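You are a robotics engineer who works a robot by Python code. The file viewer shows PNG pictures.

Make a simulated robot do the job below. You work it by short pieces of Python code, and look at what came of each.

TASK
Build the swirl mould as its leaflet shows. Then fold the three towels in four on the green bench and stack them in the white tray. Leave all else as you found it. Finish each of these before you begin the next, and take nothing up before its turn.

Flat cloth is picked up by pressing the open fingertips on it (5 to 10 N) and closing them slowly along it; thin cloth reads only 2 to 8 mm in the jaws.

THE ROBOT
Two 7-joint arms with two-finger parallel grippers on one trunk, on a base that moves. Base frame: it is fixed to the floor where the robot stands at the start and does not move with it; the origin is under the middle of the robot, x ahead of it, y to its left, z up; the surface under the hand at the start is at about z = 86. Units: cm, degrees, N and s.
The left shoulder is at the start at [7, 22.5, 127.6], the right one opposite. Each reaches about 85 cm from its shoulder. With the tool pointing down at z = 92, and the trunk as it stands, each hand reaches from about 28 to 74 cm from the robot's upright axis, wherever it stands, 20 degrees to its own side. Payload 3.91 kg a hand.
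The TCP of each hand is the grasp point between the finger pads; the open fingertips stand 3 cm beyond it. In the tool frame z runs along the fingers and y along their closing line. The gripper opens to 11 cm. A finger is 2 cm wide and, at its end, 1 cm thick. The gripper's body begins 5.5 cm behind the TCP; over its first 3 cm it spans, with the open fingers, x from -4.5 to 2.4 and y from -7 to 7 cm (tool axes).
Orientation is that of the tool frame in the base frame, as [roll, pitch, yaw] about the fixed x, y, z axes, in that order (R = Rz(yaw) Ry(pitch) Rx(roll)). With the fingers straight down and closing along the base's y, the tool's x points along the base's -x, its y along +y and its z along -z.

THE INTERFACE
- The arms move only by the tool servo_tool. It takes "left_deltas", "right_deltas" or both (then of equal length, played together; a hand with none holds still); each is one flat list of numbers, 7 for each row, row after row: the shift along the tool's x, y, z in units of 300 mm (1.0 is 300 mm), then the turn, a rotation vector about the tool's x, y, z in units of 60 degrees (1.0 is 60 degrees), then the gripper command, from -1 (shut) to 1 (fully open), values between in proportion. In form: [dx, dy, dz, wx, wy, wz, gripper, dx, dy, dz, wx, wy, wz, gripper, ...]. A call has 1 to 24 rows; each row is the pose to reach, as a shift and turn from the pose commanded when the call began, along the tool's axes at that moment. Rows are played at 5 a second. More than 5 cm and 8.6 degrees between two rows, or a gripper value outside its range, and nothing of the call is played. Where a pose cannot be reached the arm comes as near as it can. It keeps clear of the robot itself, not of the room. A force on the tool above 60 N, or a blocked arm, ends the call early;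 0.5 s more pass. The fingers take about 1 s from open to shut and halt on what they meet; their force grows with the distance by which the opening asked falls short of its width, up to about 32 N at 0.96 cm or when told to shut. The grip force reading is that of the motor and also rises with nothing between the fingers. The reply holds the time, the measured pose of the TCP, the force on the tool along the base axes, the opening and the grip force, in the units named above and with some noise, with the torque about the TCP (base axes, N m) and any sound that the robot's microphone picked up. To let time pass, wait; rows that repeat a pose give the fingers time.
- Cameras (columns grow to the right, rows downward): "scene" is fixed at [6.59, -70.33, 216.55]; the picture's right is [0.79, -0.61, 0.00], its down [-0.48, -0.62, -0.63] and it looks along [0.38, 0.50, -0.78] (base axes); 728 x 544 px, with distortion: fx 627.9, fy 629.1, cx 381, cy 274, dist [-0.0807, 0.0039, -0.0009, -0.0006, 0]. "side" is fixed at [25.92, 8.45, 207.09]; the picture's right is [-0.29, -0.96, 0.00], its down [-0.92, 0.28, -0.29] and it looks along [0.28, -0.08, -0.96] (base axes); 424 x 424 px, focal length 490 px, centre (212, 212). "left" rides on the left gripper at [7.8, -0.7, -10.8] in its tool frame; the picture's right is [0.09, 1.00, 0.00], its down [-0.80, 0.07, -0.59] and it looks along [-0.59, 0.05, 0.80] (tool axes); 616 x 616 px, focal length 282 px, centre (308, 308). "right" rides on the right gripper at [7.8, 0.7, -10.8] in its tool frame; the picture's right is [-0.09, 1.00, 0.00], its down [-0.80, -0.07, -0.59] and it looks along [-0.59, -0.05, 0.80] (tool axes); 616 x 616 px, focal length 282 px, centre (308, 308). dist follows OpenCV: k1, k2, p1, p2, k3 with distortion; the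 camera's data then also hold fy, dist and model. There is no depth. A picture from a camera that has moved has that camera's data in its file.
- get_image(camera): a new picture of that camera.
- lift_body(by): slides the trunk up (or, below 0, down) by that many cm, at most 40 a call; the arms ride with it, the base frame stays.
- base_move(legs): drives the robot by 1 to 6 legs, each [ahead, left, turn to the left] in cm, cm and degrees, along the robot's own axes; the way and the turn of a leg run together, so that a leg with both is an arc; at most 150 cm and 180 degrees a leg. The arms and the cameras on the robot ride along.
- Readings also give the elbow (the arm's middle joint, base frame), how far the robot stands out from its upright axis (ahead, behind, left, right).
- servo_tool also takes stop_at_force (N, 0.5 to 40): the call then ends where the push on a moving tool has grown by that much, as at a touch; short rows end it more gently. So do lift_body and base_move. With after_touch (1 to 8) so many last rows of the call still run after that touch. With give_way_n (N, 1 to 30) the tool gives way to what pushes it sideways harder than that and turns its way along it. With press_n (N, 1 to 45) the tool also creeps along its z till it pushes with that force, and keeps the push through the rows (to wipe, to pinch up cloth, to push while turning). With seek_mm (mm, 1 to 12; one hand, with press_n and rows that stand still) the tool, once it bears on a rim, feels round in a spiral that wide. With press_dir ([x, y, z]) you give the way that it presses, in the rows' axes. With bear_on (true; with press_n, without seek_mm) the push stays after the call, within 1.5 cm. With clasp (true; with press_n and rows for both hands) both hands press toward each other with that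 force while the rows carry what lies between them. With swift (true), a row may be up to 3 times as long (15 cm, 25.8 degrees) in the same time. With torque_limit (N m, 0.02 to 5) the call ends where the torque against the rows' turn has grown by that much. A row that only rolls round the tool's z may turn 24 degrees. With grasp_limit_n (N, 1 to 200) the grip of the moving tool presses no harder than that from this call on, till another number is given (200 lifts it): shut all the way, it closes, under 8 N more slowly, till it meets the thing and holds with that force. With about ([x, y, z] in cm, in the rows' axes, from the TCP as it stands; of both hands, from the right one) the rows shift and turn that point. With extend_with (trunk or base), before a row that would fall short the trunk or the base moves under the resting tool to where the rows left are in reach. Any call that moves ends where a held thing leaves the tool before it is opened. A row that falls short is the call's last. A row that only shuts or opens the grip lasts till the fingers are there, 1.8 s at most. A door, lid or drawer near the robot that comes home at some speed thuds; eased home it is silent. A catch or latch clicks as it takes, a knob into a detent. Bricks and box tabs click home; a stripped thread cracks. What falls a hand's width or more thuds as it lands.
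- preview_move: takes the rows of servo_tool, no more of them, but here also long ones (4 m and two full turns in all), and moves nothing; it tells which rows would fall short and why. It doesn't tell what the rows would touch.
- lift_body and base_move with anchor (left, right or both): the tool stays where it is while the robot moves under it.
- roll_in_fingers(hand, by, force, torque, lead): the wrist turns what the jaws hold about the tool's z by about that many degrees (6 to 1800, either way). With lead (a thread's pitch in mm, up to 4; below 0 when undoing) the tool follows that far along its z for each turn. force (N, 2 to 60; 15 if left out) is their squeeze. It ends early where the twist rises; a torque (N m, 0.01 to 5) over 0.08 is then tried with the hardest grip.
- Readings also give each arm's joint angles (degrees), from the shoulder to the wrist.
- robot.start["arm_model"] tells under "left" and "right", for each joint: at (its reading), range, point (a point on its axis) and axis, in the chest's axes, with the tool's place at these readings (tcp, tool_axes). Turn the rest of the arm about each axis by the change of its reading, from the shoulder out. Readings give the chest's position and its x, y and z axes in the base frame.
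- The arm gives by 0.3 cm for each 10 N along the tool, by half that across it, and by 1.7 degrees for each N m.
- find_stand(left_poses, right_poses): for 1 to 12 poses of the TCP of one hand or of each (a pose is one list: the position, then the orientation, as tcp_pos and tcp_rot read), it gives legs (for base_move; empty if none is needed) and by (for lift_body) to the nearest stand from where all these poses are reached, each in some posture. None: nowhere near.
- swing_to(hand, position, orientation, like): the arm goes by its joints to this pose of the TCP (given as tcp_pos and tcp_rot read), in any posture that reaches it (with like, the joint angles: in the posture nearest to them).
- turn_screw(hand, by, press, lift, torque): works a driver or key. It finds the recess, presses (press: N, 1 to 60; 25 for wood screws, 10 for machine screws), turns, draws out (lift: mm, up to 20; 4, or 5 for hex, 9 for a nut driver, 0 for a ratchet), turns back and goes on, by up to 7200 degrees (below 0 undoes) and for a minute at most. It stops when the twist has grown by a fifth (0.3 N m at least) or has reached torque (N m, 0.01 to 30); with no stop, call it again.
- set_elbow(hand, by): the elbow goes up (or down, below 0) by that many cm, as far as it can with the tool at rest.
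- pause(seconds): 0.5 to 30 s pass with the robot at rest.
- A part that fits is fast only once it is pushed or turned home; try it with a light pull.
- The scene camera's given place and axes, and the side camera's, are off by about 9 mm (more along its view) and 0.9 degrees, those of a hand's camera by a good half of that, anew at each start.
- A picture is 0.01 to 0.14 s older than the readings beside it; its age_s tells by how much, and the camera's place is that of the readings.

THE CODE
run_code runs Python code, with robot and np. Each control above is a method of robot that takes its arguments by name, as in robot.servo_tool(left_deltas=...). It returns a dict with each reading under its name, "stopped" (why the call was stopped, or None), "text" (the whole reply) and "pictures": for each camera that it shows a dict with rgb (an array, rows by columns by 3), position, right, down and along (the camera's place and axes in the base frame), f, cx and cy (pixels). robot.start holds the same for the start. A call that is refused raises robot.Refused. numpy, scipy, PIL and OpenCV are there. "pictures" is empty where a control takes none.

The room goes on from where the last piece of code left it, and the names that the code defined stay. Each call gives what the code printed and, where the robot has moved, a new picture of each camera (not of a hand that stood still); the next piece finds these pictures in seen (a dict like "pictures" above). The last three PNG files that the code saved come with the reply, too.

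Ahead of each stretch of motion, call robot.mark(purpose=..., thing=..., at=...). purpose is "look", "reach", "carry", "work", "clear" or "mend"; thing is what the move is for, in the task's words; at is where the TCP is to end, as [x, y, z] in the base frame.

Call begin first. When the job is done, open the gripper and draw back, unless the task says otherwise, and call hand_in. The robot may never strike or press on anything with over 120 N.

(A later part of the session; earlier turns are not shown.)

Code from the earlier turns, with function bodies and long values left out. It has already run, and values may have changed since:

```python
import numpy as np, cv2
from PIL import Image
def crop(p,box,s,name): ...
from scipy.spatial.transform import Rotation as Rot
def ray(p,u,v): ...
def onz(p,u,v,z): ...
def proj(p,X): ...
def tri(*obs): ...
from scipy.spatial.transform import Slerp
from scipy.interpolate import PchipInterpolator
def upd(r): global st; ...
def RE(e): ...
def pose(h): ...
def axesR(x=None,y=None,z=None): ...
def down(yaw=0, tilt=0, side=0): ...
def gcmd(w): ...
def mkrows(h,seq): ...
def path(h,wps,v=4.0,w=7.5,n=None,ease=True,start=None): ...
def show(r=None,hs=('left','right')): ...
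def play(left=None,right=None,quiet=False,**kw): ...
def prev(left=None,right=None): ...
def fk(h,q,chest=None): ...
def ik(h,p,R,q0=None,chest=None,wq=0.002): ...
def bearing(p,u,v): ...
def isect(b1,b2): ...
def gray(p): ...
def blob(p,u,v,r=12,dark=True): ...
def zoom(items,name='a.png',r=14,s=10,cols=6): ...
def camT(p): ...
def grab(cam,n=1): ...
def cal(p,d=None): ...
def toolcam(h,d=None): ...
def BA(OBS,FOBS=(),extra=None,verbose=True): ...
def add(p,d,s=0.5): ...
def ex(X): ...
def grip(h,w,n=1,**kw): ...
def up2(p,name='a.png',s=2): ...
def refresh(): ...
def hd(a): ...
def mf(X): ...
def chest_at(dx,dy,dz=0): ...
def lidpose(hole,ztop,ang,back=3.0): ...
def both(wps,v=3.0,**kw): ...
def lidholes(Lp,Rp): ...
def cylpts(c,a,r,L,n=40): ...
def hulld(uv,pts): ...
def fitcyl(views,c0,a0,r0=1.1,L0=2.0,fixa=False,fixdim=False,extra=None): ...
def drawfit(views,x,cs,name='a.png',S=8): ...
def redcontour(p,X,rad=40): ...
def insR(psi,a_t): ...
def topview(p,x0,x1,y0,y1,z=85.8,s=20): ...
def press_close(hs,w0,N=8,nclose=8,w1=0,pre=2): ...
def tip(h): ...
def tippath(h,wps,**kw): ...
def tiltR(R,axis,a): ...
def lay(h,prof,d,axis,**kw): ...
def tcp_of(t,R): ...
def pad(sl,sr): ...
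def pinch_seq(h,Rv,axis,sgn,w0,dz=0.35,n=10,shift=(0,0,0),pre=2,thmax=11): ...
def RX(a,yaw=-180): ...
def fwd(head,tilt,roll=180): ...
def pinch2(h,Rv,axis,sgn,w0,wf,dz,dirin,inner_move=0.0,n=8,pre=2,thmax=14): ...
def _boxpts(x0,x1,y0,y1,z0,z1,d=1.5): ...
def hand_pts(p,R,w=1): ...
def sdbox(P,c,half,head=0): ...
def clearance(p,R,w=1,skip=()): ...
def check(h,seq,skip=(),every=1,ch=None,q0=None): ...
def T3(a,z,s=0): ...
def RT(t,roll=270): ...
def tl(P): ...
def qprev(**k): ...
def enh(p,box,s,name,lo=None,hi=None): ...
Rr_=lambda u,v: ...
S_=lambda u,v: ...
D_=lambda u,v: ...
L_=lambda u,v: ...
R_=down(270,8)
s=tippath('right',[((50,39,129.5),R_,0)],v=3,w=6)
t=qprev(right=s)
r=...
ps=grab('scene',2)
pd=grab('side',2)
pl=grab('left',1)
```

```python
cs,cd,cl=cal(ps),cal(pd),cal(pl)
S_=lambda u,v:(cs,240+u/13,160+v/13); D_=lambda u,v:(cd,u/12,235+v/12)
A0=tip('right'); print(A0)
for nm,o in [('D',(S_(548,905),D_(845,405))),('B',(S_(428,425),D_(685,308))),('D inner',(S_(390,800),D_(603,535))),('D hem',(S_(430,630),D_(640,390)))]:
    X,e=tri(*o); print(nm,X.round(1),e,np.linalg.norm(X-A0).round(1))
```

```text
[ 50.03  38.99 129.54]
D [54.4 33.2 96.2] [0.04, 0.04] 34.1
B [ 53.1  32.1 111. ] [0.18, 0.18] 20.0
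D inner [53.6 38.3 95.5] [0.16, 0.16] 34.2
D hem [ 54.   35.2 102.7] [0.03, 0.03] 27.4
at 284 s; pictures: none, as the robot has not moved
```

```python
A1=np.array([51.5,43,130.0])
sr=tippath('right',[((50.7,41,129.8),down(182,8),0),(A1,down(95,8),0)],v=3,w=8)
Dp=A1+Rot.from_euler('z',-175,degrees=True).apply(np.array([54.4,33.2,96.2])-A0); print(Dp)
Rl=fwd(-76,72,180); zl=Rl.as_matrix()[:,2]; xl=Rl.as_matrix()[:,0]
sl=tippath('left',[(Dp-8*zl+1.4*xl,Rl,4.5)],n=len(sr))
t=qprev(left=sl,right=sr); print(t,len(sr)); q=check('right',sr,every=6); q=check('left',sl,every=12)
if 'every' in t:
    robot.mark(purpose="reach",thing="grey towel, second corner",at=list(Dp.round(1)))
    r=play(left=sl,right=sr); r=upd(robot.pause(seconds=1.0))
    ps=grab('scene',1); pd=grab('side',1); pr=grab('right',1); pl=grab('left',1)
    crop(ps,(170,70,350,270),5.5,'s.png'); up2(pl,'l.png'); up2(pr,'r.png')
```

```text
[46.64 48.39 96.66]
every row is in reach 24
0 [ 50.1  39.1 129.6] [('upshelf', np.float64(5.9)), ('leaflet', np.float64(15.7))] q [ 137.   10. -126.   91.  -74.   44. -106.] err 0.0 el [ 29.  22. 164.]
6 [ 50.4  40.1 129.7] [('upshelf', np.float64(2.6)), ('leaflet', np.float64(15.2))] q [ 131.    9. -122.   82.  -82.   46.  -69.] err 0.0 el [ 32.  23. 162.]
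12 [ 50.8  41.2 129.8] [('upshelf', np.float64(1.2)), ('leaflet', np.float64(11.0))] q [ 127.   12. -118.   80.  -83.   46.  -24.] err 0.0 el [ 32.  21. 160.]
18 [ 51.2  42.3 129.9] [('upshelf', np.float64(2.5)), ('leaflet', np.float64(11.3))] q [ 123.   19. -109.   83.  -83.   39.   25.] err 0.0 el [ 33.  18. 158.]
23 [ 51.5  43.  130. ] [('upshelf', np.float64(4.2)), ('leaflet', np.float64(15.4))] q [ 120.   22. -103.   86.  -83.   32.   60.] err 0.0 el [ 33.  17. 157.]
0 [ 51.   73.6 103.8] [('bench', np.float64(16.9)), ('shelf', np.float64(24.6))] q [  67.   65. -119.   76.   19.   56. -117.] err 0.0 el [ 21.  97. 137.]
12 [ 47.7  63.7 102. ] [('bench', np.float64(14.4)), ('shelf', np.float64(23.7))] q [  67.   62. -122.   89.   18.   41. -122.] err 0.0 el [ 23.  96. 136.]
23 [ 44.9  55.4 100.5] [('bench', np.float64(12.8)), ('shelf', np.float64(25.2))] q [  63.   55. -122.   94.   19.   30. -125.] err 0.0 el [ 25.  94. 134.]
left p [44.17, 58.08, 101.48] rot [179.4, -72.1, -75.1] F [-0.4, 0.0, 4.9] T [0.72, 0.32, 0.23] w 4.38 gf 0.1 J [62.3, 55.9, -120.9, 95.0, 18.7, 29.5, -125.4] el [24.2, 94.4, 133.8]
right p [51.59, 42.6, 132.91] rot [179.8, 8.0, -85.1] F [-1.9, -0.3, 0.3] T [0.09, -0.28, 0.03] w 0.26 gf 32.7 J [128.9, 20.0, -114.8, 90.5, -71.1, 39.7, 65.9] el [31.0, 16.9, 160.7]
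  | left joints allow a turn about the tool's z of: [60.0, -350.0]
  | right joints allow a turn about the tool's z of: [110.0, -260.0]
at 291 s; pictures: scene, right, left, side, s.png, l.png, r.png
```

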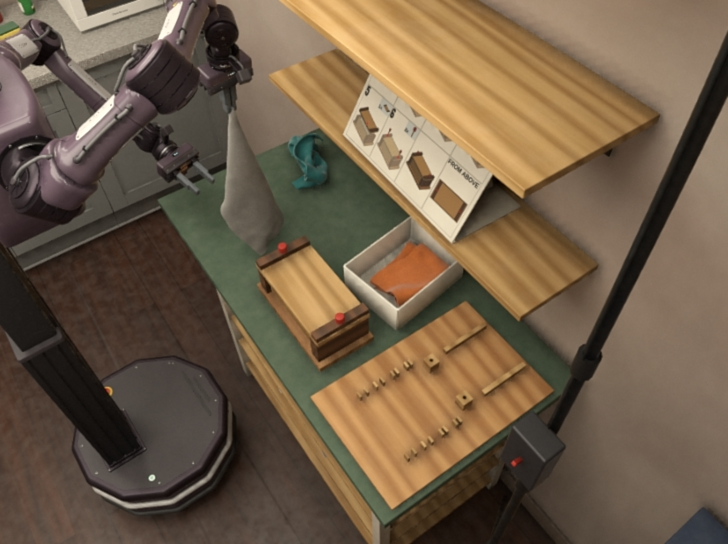

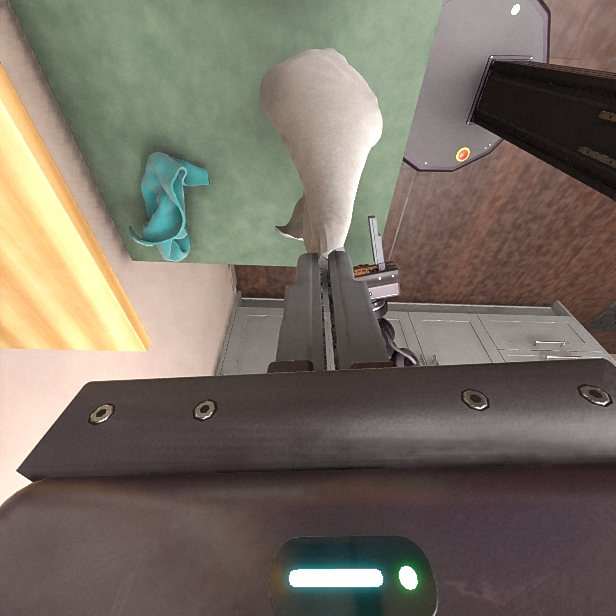

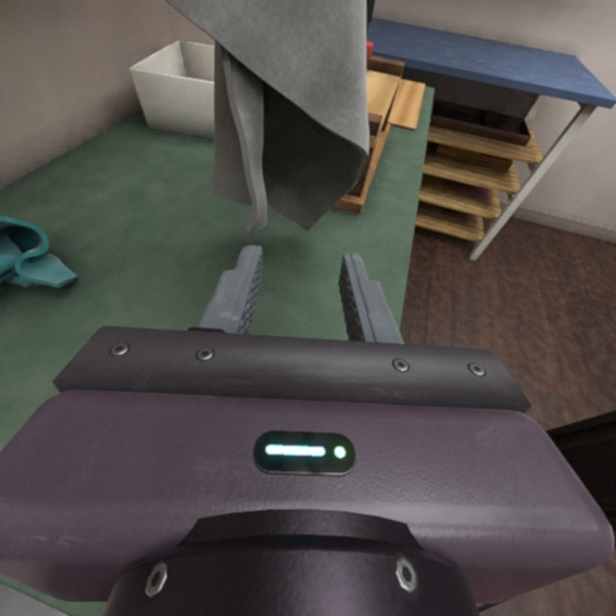

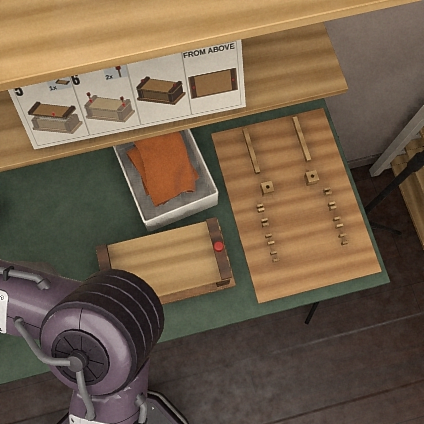

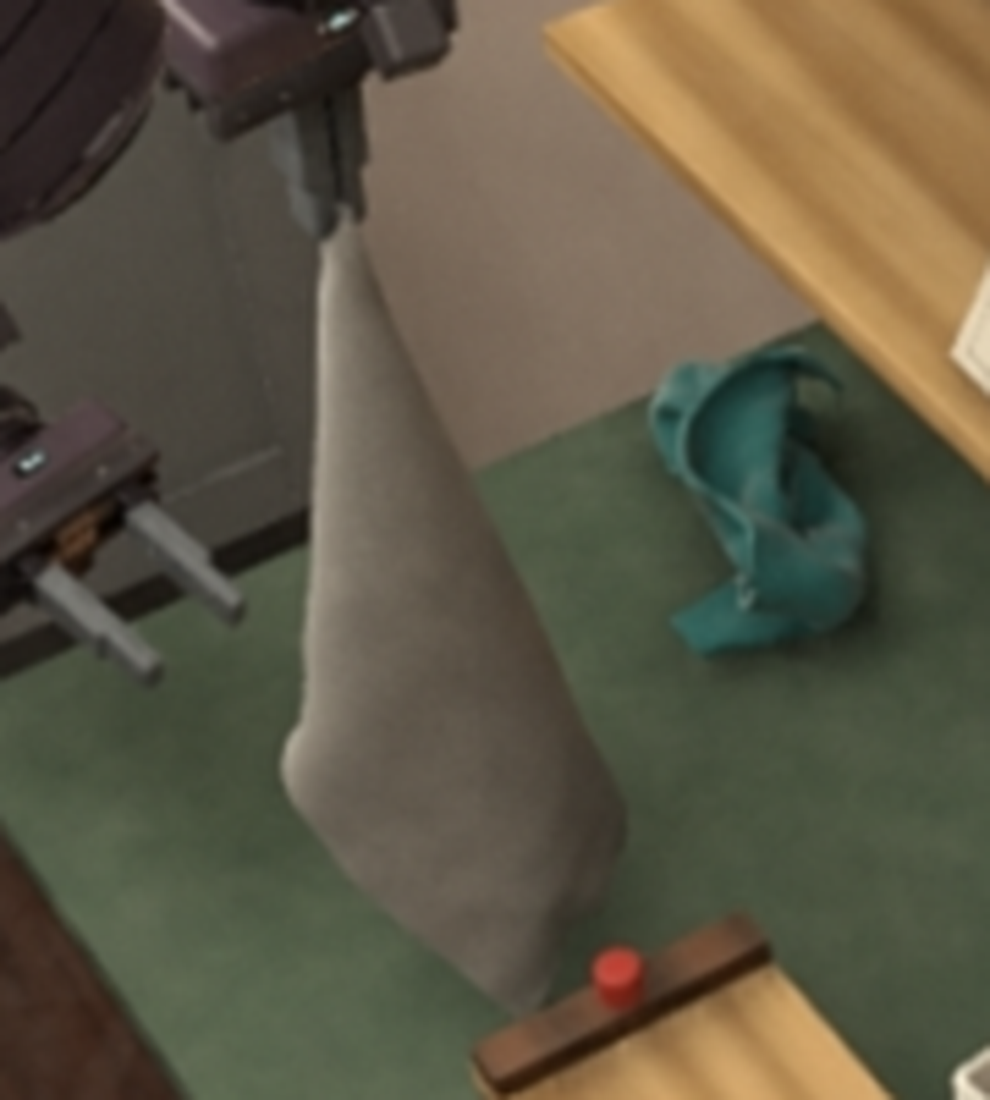

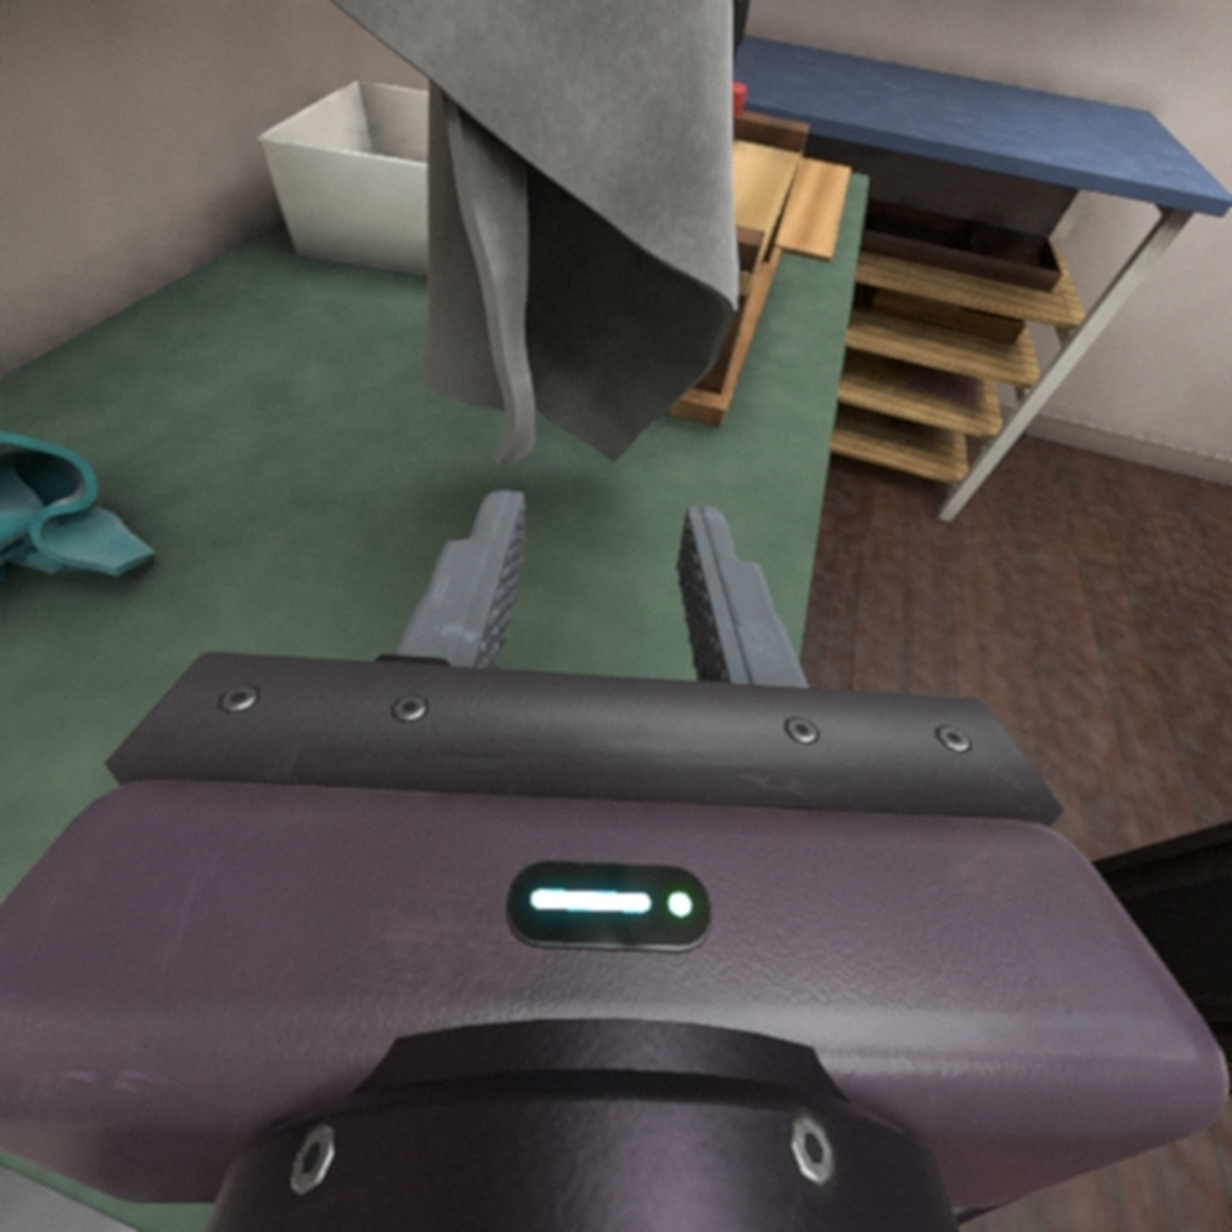

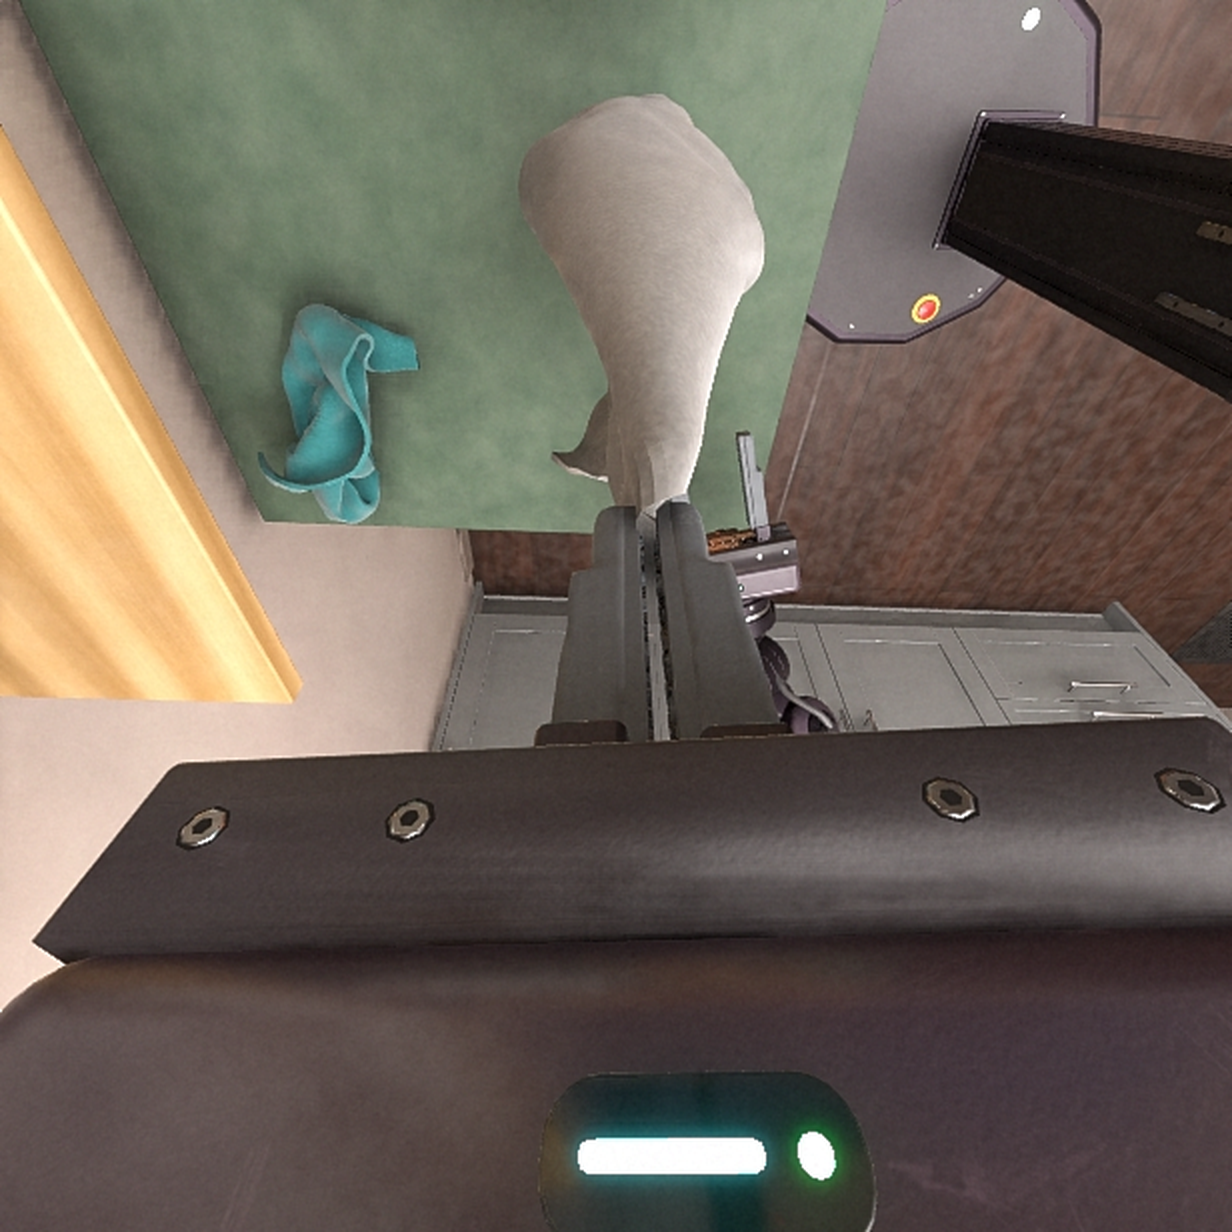

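```python
def ray(c,u,v):
    a=onz(c,u,v,c['position'][2]-10)-c['position']; return a/np.linalg.norm(a)
def on_sphere(c,u,v,C,Rr):
    d=ray(c,u,v); o=c['position']-C; b=o@d; disc=b*b-(o@o-Rr*Rr); return c['position']+d*(-b+np.sqrt(disc))
ims=[]
for i in range(5):
    pl=grab('left',1); ims.append(pl['rgb'][100:260,200:380])
Image.fromarray(cv2.resize(np.hstack(ims),None,fx=2,fy=2,interpolation=cv2.INTER_CUBIC)).save('a.png')
pl=grab('left',2); enh(pl,(190,0,390,260),5,'l.png'); pr=grab('right',2); enh(pr,(250,150,410,290),7,'r.png')
```

```text
at 293 s; pictures: a.png, l.png, r.png
```

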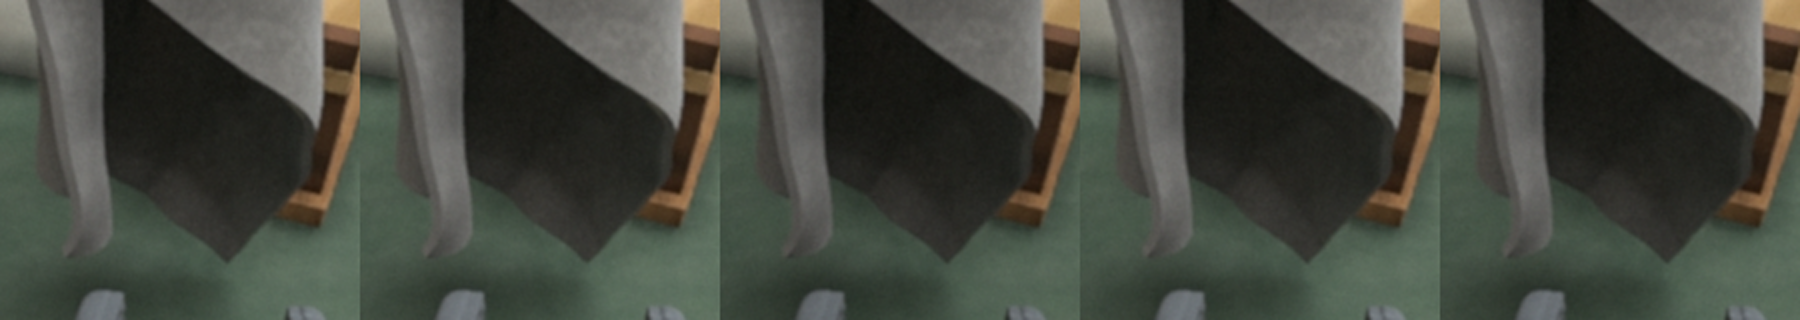

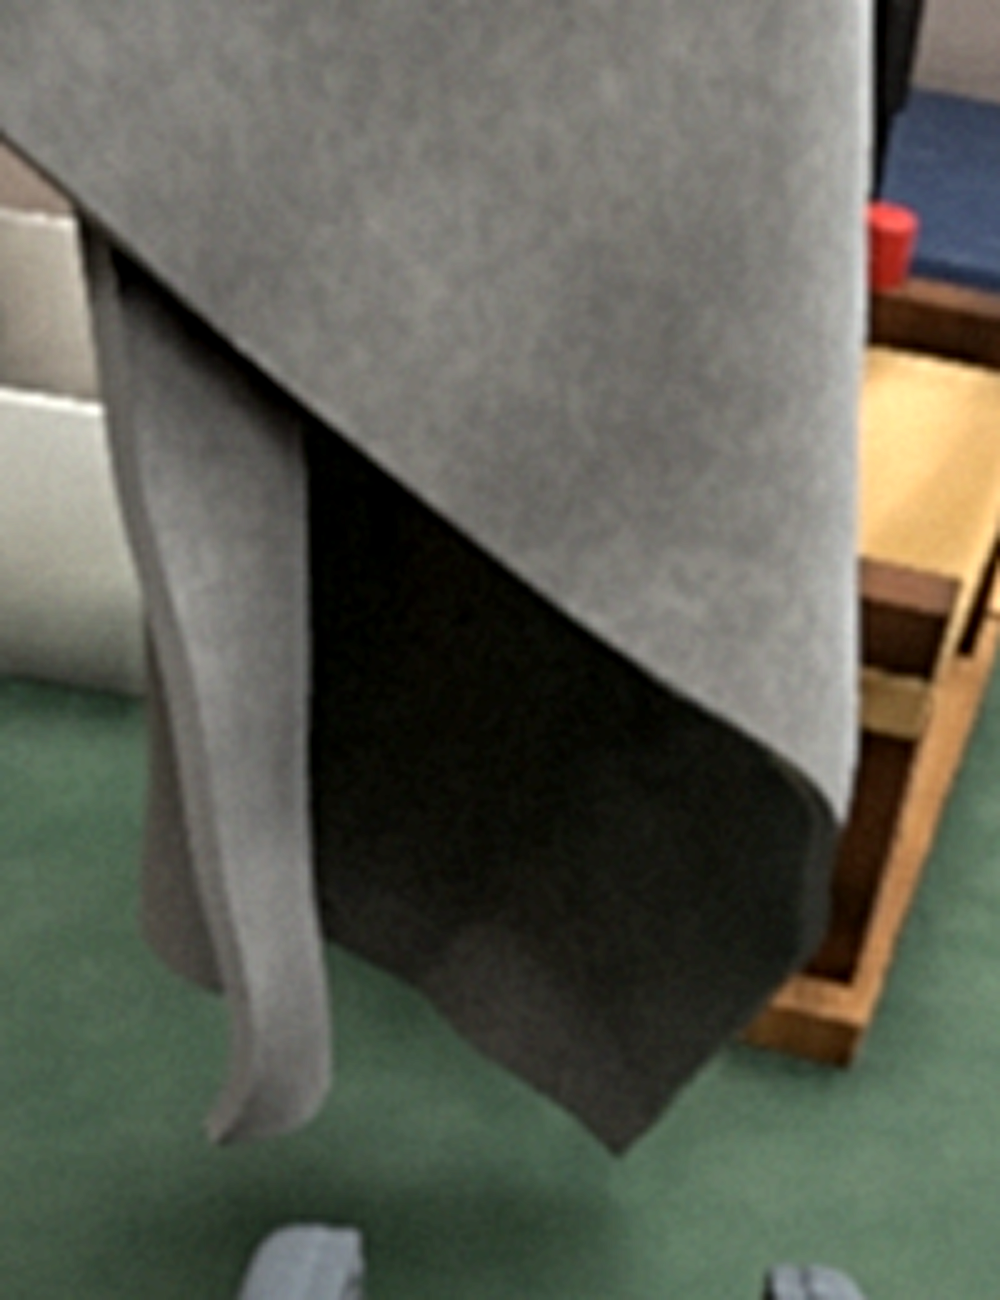

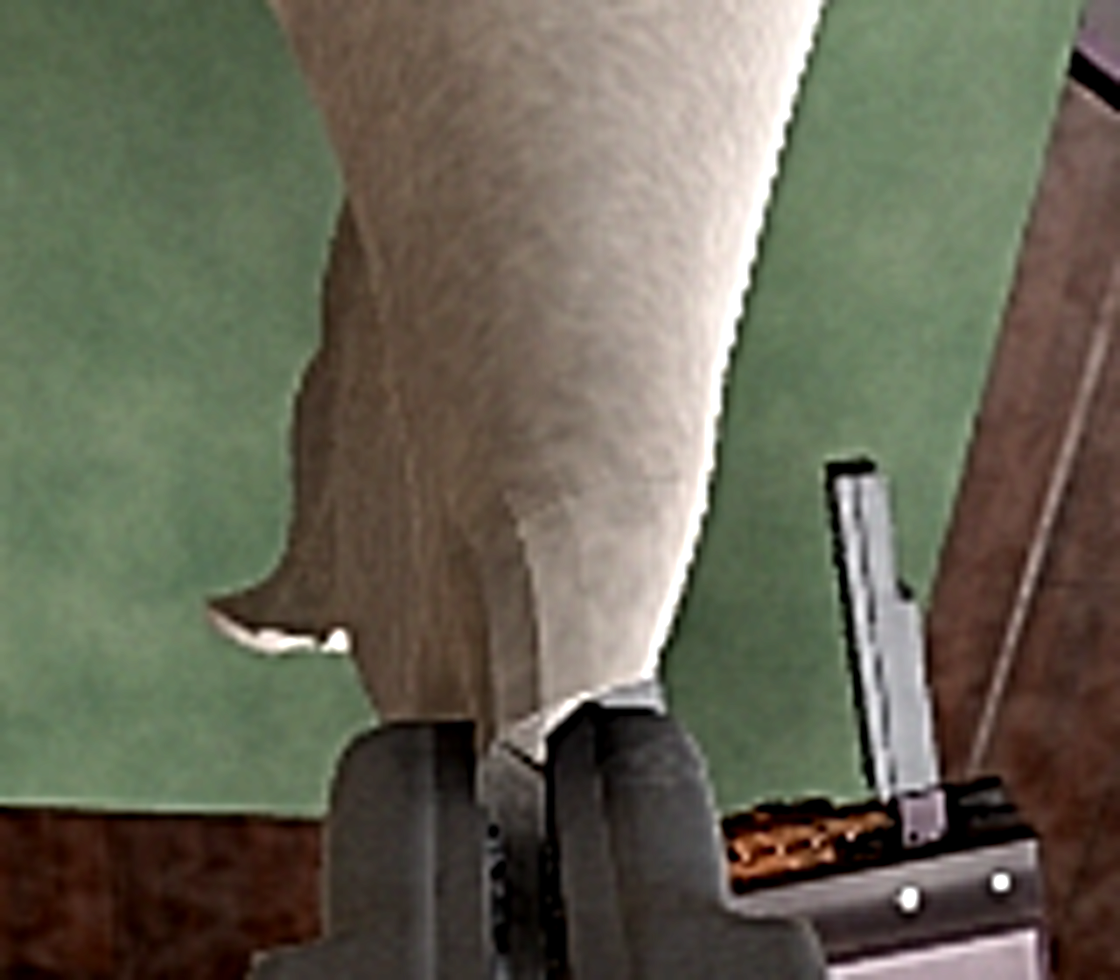

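```python
cl,cr=cal(pl),cal(pr); A0=tip('right')
L_=lambda u,v:(cl,190+u/5,v/5)
for Rr in (33.6,34.1,34.6):
    X=on_sphere(*L_(213,1135),A0,Rr); print(Rr,X.round(2), on_sphere(*L_(325,1100),A0,Rr).round(2))
for u,v,Rr in [(240,1030,32.3),(210,880,30),(150,560,26),(100,230,22)]: print(on_sphere(*L_(u,v),A0,Rr).round(2))
print('B',on_sphere(cr,250+210/7,150+605/7,A0,20).round(1), A0, tip('left'))
ps=grab('scene',2); cs=cal(ps); print('C',tri((cs,170+535/5.5,70+1012/5.5),L_(622,1155)))
```

```text
Traceback (most recent call last):
  File "code127", line 3, in ray
    a=onz(c,u,v,c['position'][2]-10)-c['position']; return a/np.linalg.norm(a)
      ~~~^^^^^^^^^^^^^^^^^^^^^^^^^^^
  File "code2", line 13, in onz
    o,d=ray(p,u,v); return o+d*(z-o[2])/d[2]
        ~~~^^^^^^^
  File "code127", line 3, in ray
    a=onz(c,u,v,c['position'][2]-10)-c['position']; return a/np.linalg.norm(a)
      ~~~^^^^^^^^^^^^^^^^^^^^^^^^^^^
  File "code2", line 13, in onz
    o,d=ray(p,u,v); return o+d*(z-o[2])/d[2]
        ~~~^^^^^^^
RecursionError: maximum recursion depth exceeded
at 293 s; pictures: none, as the robot has not moved
```

```python
import linecache
src=''.join(linecache.getlines('code2')); i=src.find('def ray')
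exec(src[i:src.find('def onz')])
def on_sphere(c,u,v,C,Rr):
    o0,d=ray(c,u,v); o=o0-C; b=o@d; disc=b*b-(o@o-Rr*Rr); return o0+d*(-b+np.sqrt(disc))
for Rr in (33.6,34.1,34.6):
    X=on_sphere(*L_(213,1135),A0,Rr); print(Rr,X.round(2), on_sphere(*L_(325,1100),A0,Rr).round(2))
for u,v,Rr in [(240,1030,32.3),(210,880,30),(150,560,26),(100,230,22)]: print(on_sphere(*L_(u,v),A0,Rr).round(2))
print('B',on_sphere(cr,250+210/7,150+605/7,A0,20).round(1), A0, tip('left'))
ps=grab('scene',2); cs=cal(ps); print('C',tri((cs,170+535/5.5,70+1012/5.5),L_(622,1155)))
```

```text
33.6 [52.02 49.82 97.08] [50.87 47.93 96.74]
34.1 [52.41 49.13 96.44] [51.2  47.21 96.13]
34.6 [52.79 48.47 95.83] [51.51 46.52 95.55]
[52.02 48.47 98.14]
[ 52.35  48.19 100.44]
[ 52.68  48.03 104.49]
code130:4: RuntimeWarning: invalid value encountered in sqrt
  o0,d=ray(c,u,v); o=o0-C; b=o@d; disc=b*b-(o@o-Rr*Rr); return o0+d*(-b+np.sqrt(disc))
[nan nan nan]
B [ 55.4  51.4 112.2] [ 51.53  42.99 129.97] [ 44.87  55.34 100.56]
C (array([48.82, 35.51, 87.33]), [1.13, 1.13])
at 293 s; pictures: none, as the robot has not moved
```

```python
Rl=fwd(-86,75,180); zl=Rl.as_matrix()[:,2]; xl=Rl.as_matrix()[:,0]
tg=np.array([51.8,46.6,97.3])
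s=tippath('left',[(tg-5*zl,Rl,4.5),(tg,Rl,4.5)],v=2.5)
print(qprev(left=s),{k:round(v,1) for k,v in clearance(*s[-1]).items() if v<8})
robot.mark(purpose="reach",thing="grey towel, second corner",at=list(s[-1][0].round(1)))
r=play(left=s)
pl=grab('left',2); up2(pl,'l.png'); ps=grab('scene',2); crop(ps,(170,130,330,270),6,'s.png')
```

```text
every row is in reach {}
left p [51.62, 49.34, 98.15] rot [-179.1, -75.2, -86.9] F [-0.6, -1.2, 4.1] T [0.7, 0.2, 0.23] w 4.38 gf 0.0 J [57.5, 31.1, -113.6, 64.9, 16.8, 43.4, -119.5] el [30.5, 84.4, 128.3]
  | left joints allow a turn about the tool's z of: [80.0, -360.0]
at 296 s; pictures: scene, left, side, l.png, s.png
```

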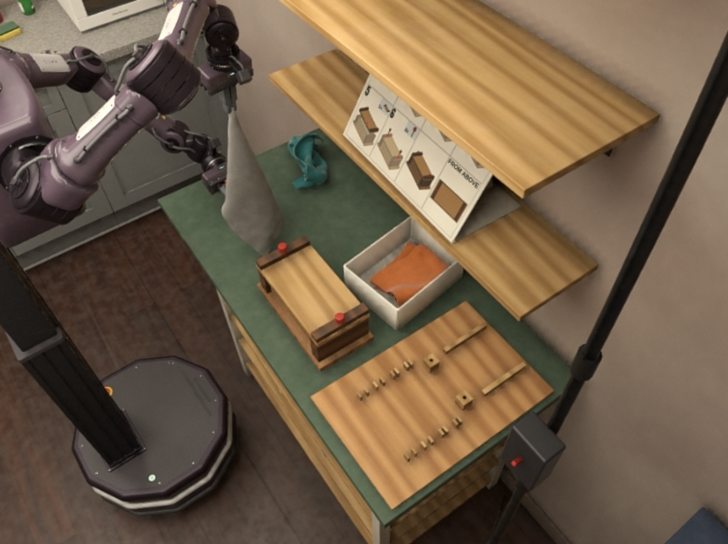

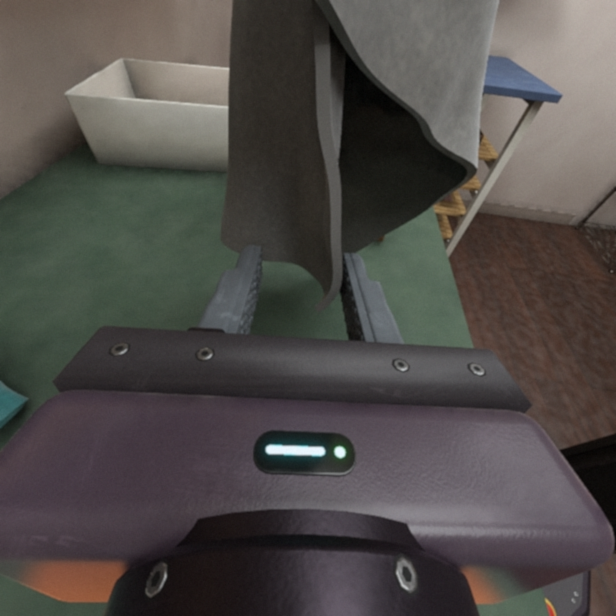

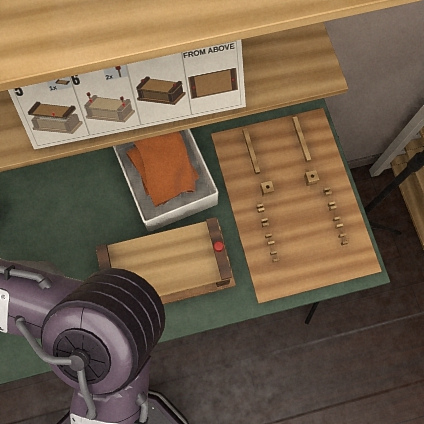

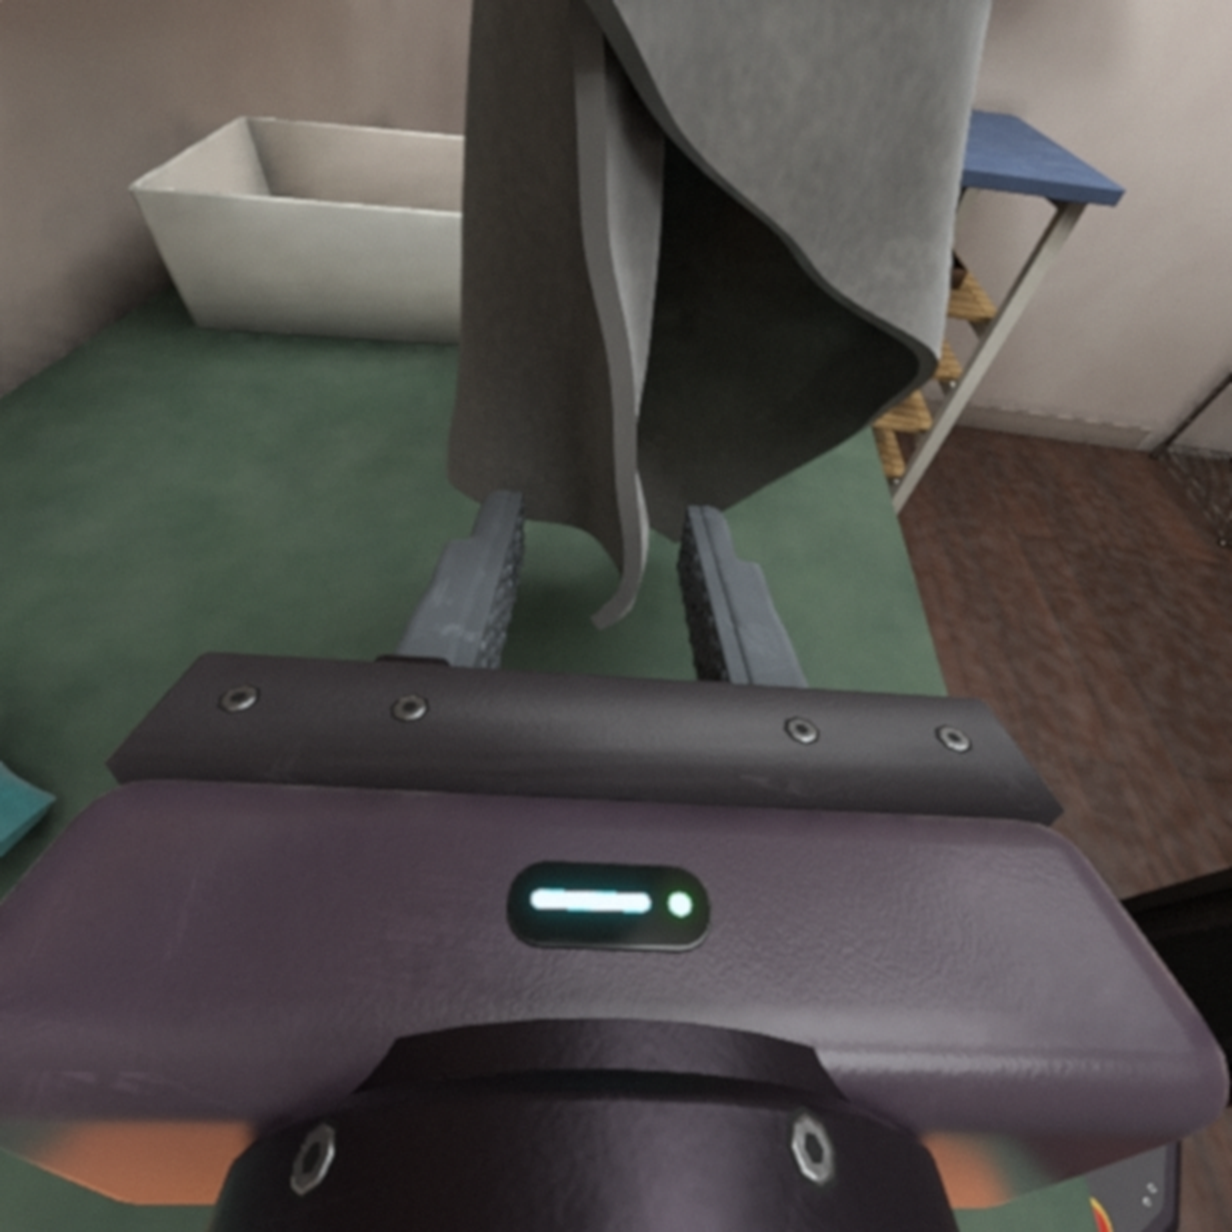

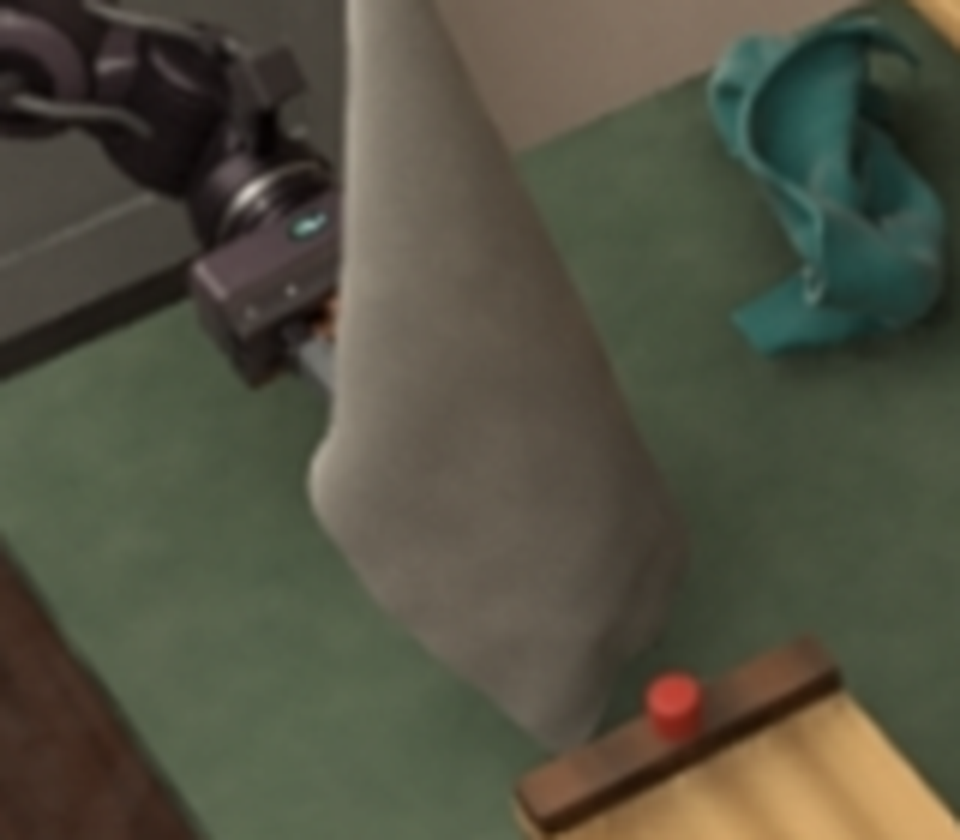

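```python
cl2=cal(pl)
X,e=tri(L_(213,1135),(cl2,298.5,313)); pL,RL=pose('left'); loc=RL.inv().apply(X-pL); print(X,e,'tool coords',loc.round(2))
if -1.0<loc[2]<1.8 and -2.5<loc[0]<-0.3:
    robot.mark(purpose="work",thing="grey towel, second corner",at=list(pL.round(1)))
    r=grip('left',0,n=1); 
    pl=grab('left',2); up2(pl,'l.png')
```

```text
[51.73 50.09 97.52] [0.16, 0.16] tool coords [-0.8  -0.16 -0.55]
left p [51.59, 49.41, 98.17] rot [-179.6, -75.2, -86.4] F [-0.7, -1.0, 4.1] T [0.69, 0.2, 0.24] w 0.3 gf 31.9 J [57.5, 31.2, -113.6, 64.9, 16.8, 43.5, -119.4] el [30.5, 84.4, 128.3]
  | left_mean force: [-0.7, -1.08, 4.15]
  | right_mean force: [-2.08, -0.09, -0.76]
  | left joints allow a turn about the tool's z of: [80.0, -360.0]
at 297 s; pictures: scene, left, side, l.png
```

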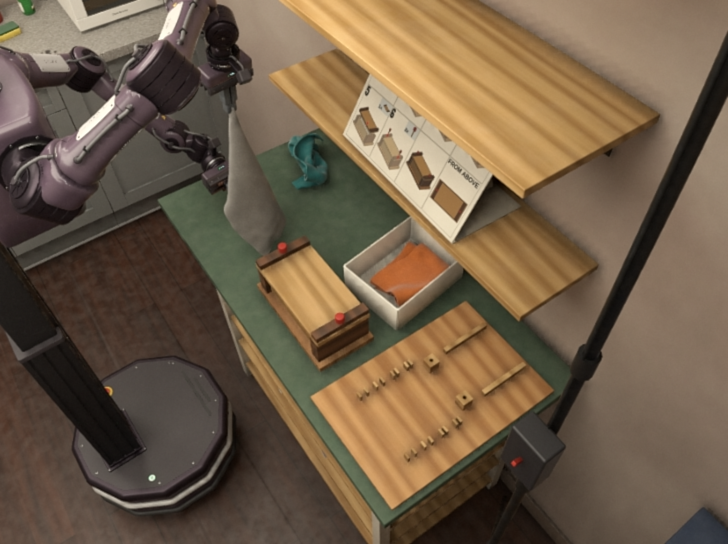

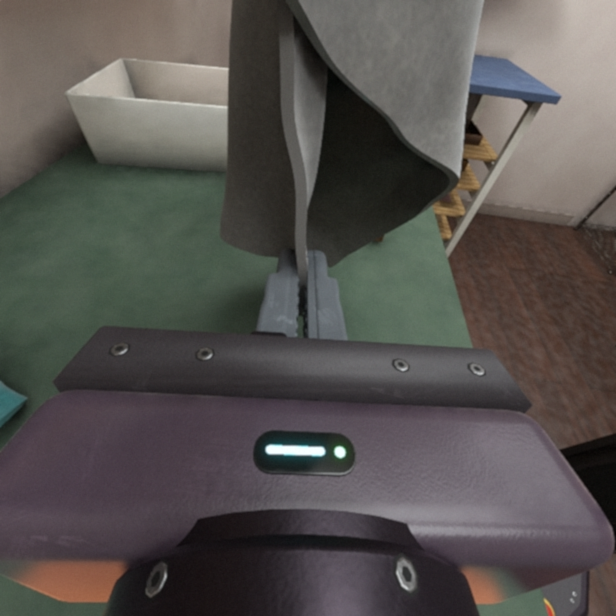

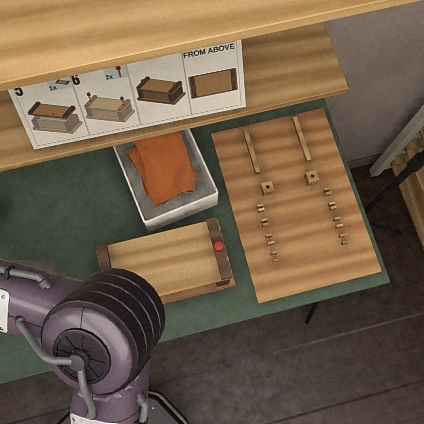

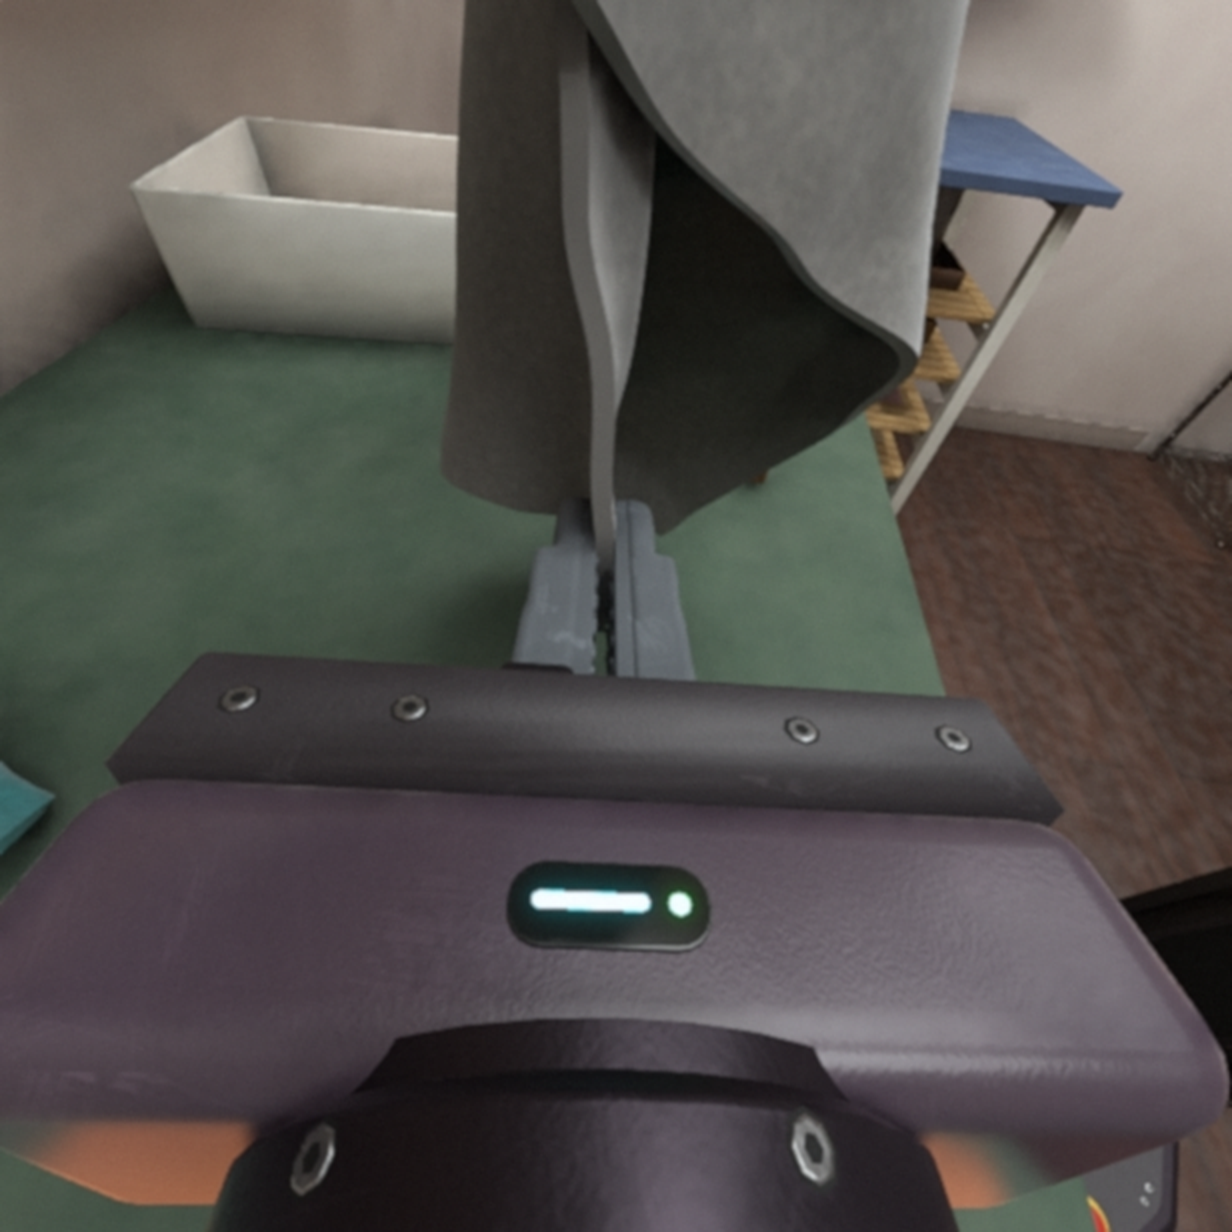

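```python
def pairpath(keys,n):
    """keys: (t,A,RA,az,el,L,RD). returns tcp sequences"""
    T=np.array([k[0] for k in keys],float); P=PchipInterpolator(T,np.array([np.r_[k[1],k[3],k[4],k[5]] for k in keys]))
    SA=Slerp(T,Rot.concatenate([k[2] for k in keys])); SD=Slerp(T,Rot.concatenate([k[6] for k in keys]))
    wts=np.ones(n); wts[0]=.55; wts[-1]=.35; wts[-2]=.75; tt=np.cumsum(wts)/wts.sum()*T[-1]; tt=np.clip(tt,0,T[-1])
    sl=[];sr=[]
    for t in tt:
        v=P(t); A=v[:3]; az,el=np.radians(v[3:5]); D=A+v[5]*np.array([np.cos(el)*np.cos(az),np.cos(el)*np.sin(az),-np.sin(el)])
        sr.append((tcp_of(A,SA(t)),SA(t),0)); sl.append((tcp_of(D,SD(t)),SD(t),0))
    return sl,sr
def nowkey():
    A=tip('right'); d=tip('left')-A; L=np.linalg.norm(d)
    return (0,A,pose('right')[1],np.degrees(np.arctan2(d[1],d[0])),np.degrees(np.arcsin(-d[2]/L)),L,pose('left')[1])
def maxstep(s,h):
    p,R=pose(h); m=[0,0]
    for q,Q,w in s: m=[max(m[0],np.linalg.norm(q-p)),max(m[1],np.degrees((R.inv()*Q).magnitude()))]; p,R=q,Q
    return np.round(m,1)
def minclear(s,skip=()):
    c=[clearance(*x,skip=skip) for x in s]; m={k:min(x[k] for x in c) for k in c[0]}; return {k:round(float(v),1) for k,v in m.items() if v<5}
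k0=nowkey(); print(k0[1],k0[3:6])
keys=[k0,(1,np.array([47.5,39,126.3]),down(165,4),55,57,31.5,fwd(-100,56,180)),(1.6,np.array([47,37.5,120]),down(180),72,30,31.3,fwd(-98,30,180)),(2.2,np.array([47,37,113]),down(180),90,4.5,31.8,fwd(-90,6,180))]
sl,sr=pairpath(keys,22); print(maxstep(sl,'left'),maxstep(sr,'right'),minclear(sl),minclear(sr)); t=qprev(left=sl,right=sr); print(t)
if 'every' in t and min(list(minclear(sl).values())+list(minclear(sr).values())+[9])>1.5:
    robot.mark(purpose="work",thing="grey towel, spread it",at=list(sr[-1][0].round(1)))
    r=play(left=sl,right=sr)
    ps=grab('scene',2); pd=grab('side',1); pr=grab('right',1); pl=grab('left',1)
    crop(ps,(140,70,340,280),5.5,'s.png'); up2(pl,'l.png'); up2(pr,'r.png')
```

```text
[ 51.54  42.92 129.96] (np.float64(86.01896026995993), np.float64(83.681026690923), np.float64(32.755268295700766))
[2.3 4.6] [1.3 7.5] {} {'upshelf': 4.3}
every row is in reach
left p [47.12, 69.07, 113.51] rot [179.8, -5.9, -90.5] F [1.1, 1.2, 1.9] T [-0.12, -0.01, -0.11] w 0.29 gf 32.3 J [111.3, 48.5, -123.7, 109.1, -64.0, 10.7, -121.6] el [28.6, 91.9, 149.9]
right p [46.98, 36.99, 116.04] rot [179.8, -0.2, 0.0] F [-1.7, -0.5, 0.3] T [0.05, -0.05, -0.11] w 0.26 gf 31.8 J [119.1, 24.1, -127.6, 107.4, -58.9, 17.6, -10.9] el [33.1, 14.7, 155.8]
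  | left joints allow a turn about the tool's z of: [50.0, -300.0]
  | right joints allow a turn about the tool's z of: [190.0, -170.0]
at 304 s; pictures: scene, right, left, side, s.png, l.png, r.png
```

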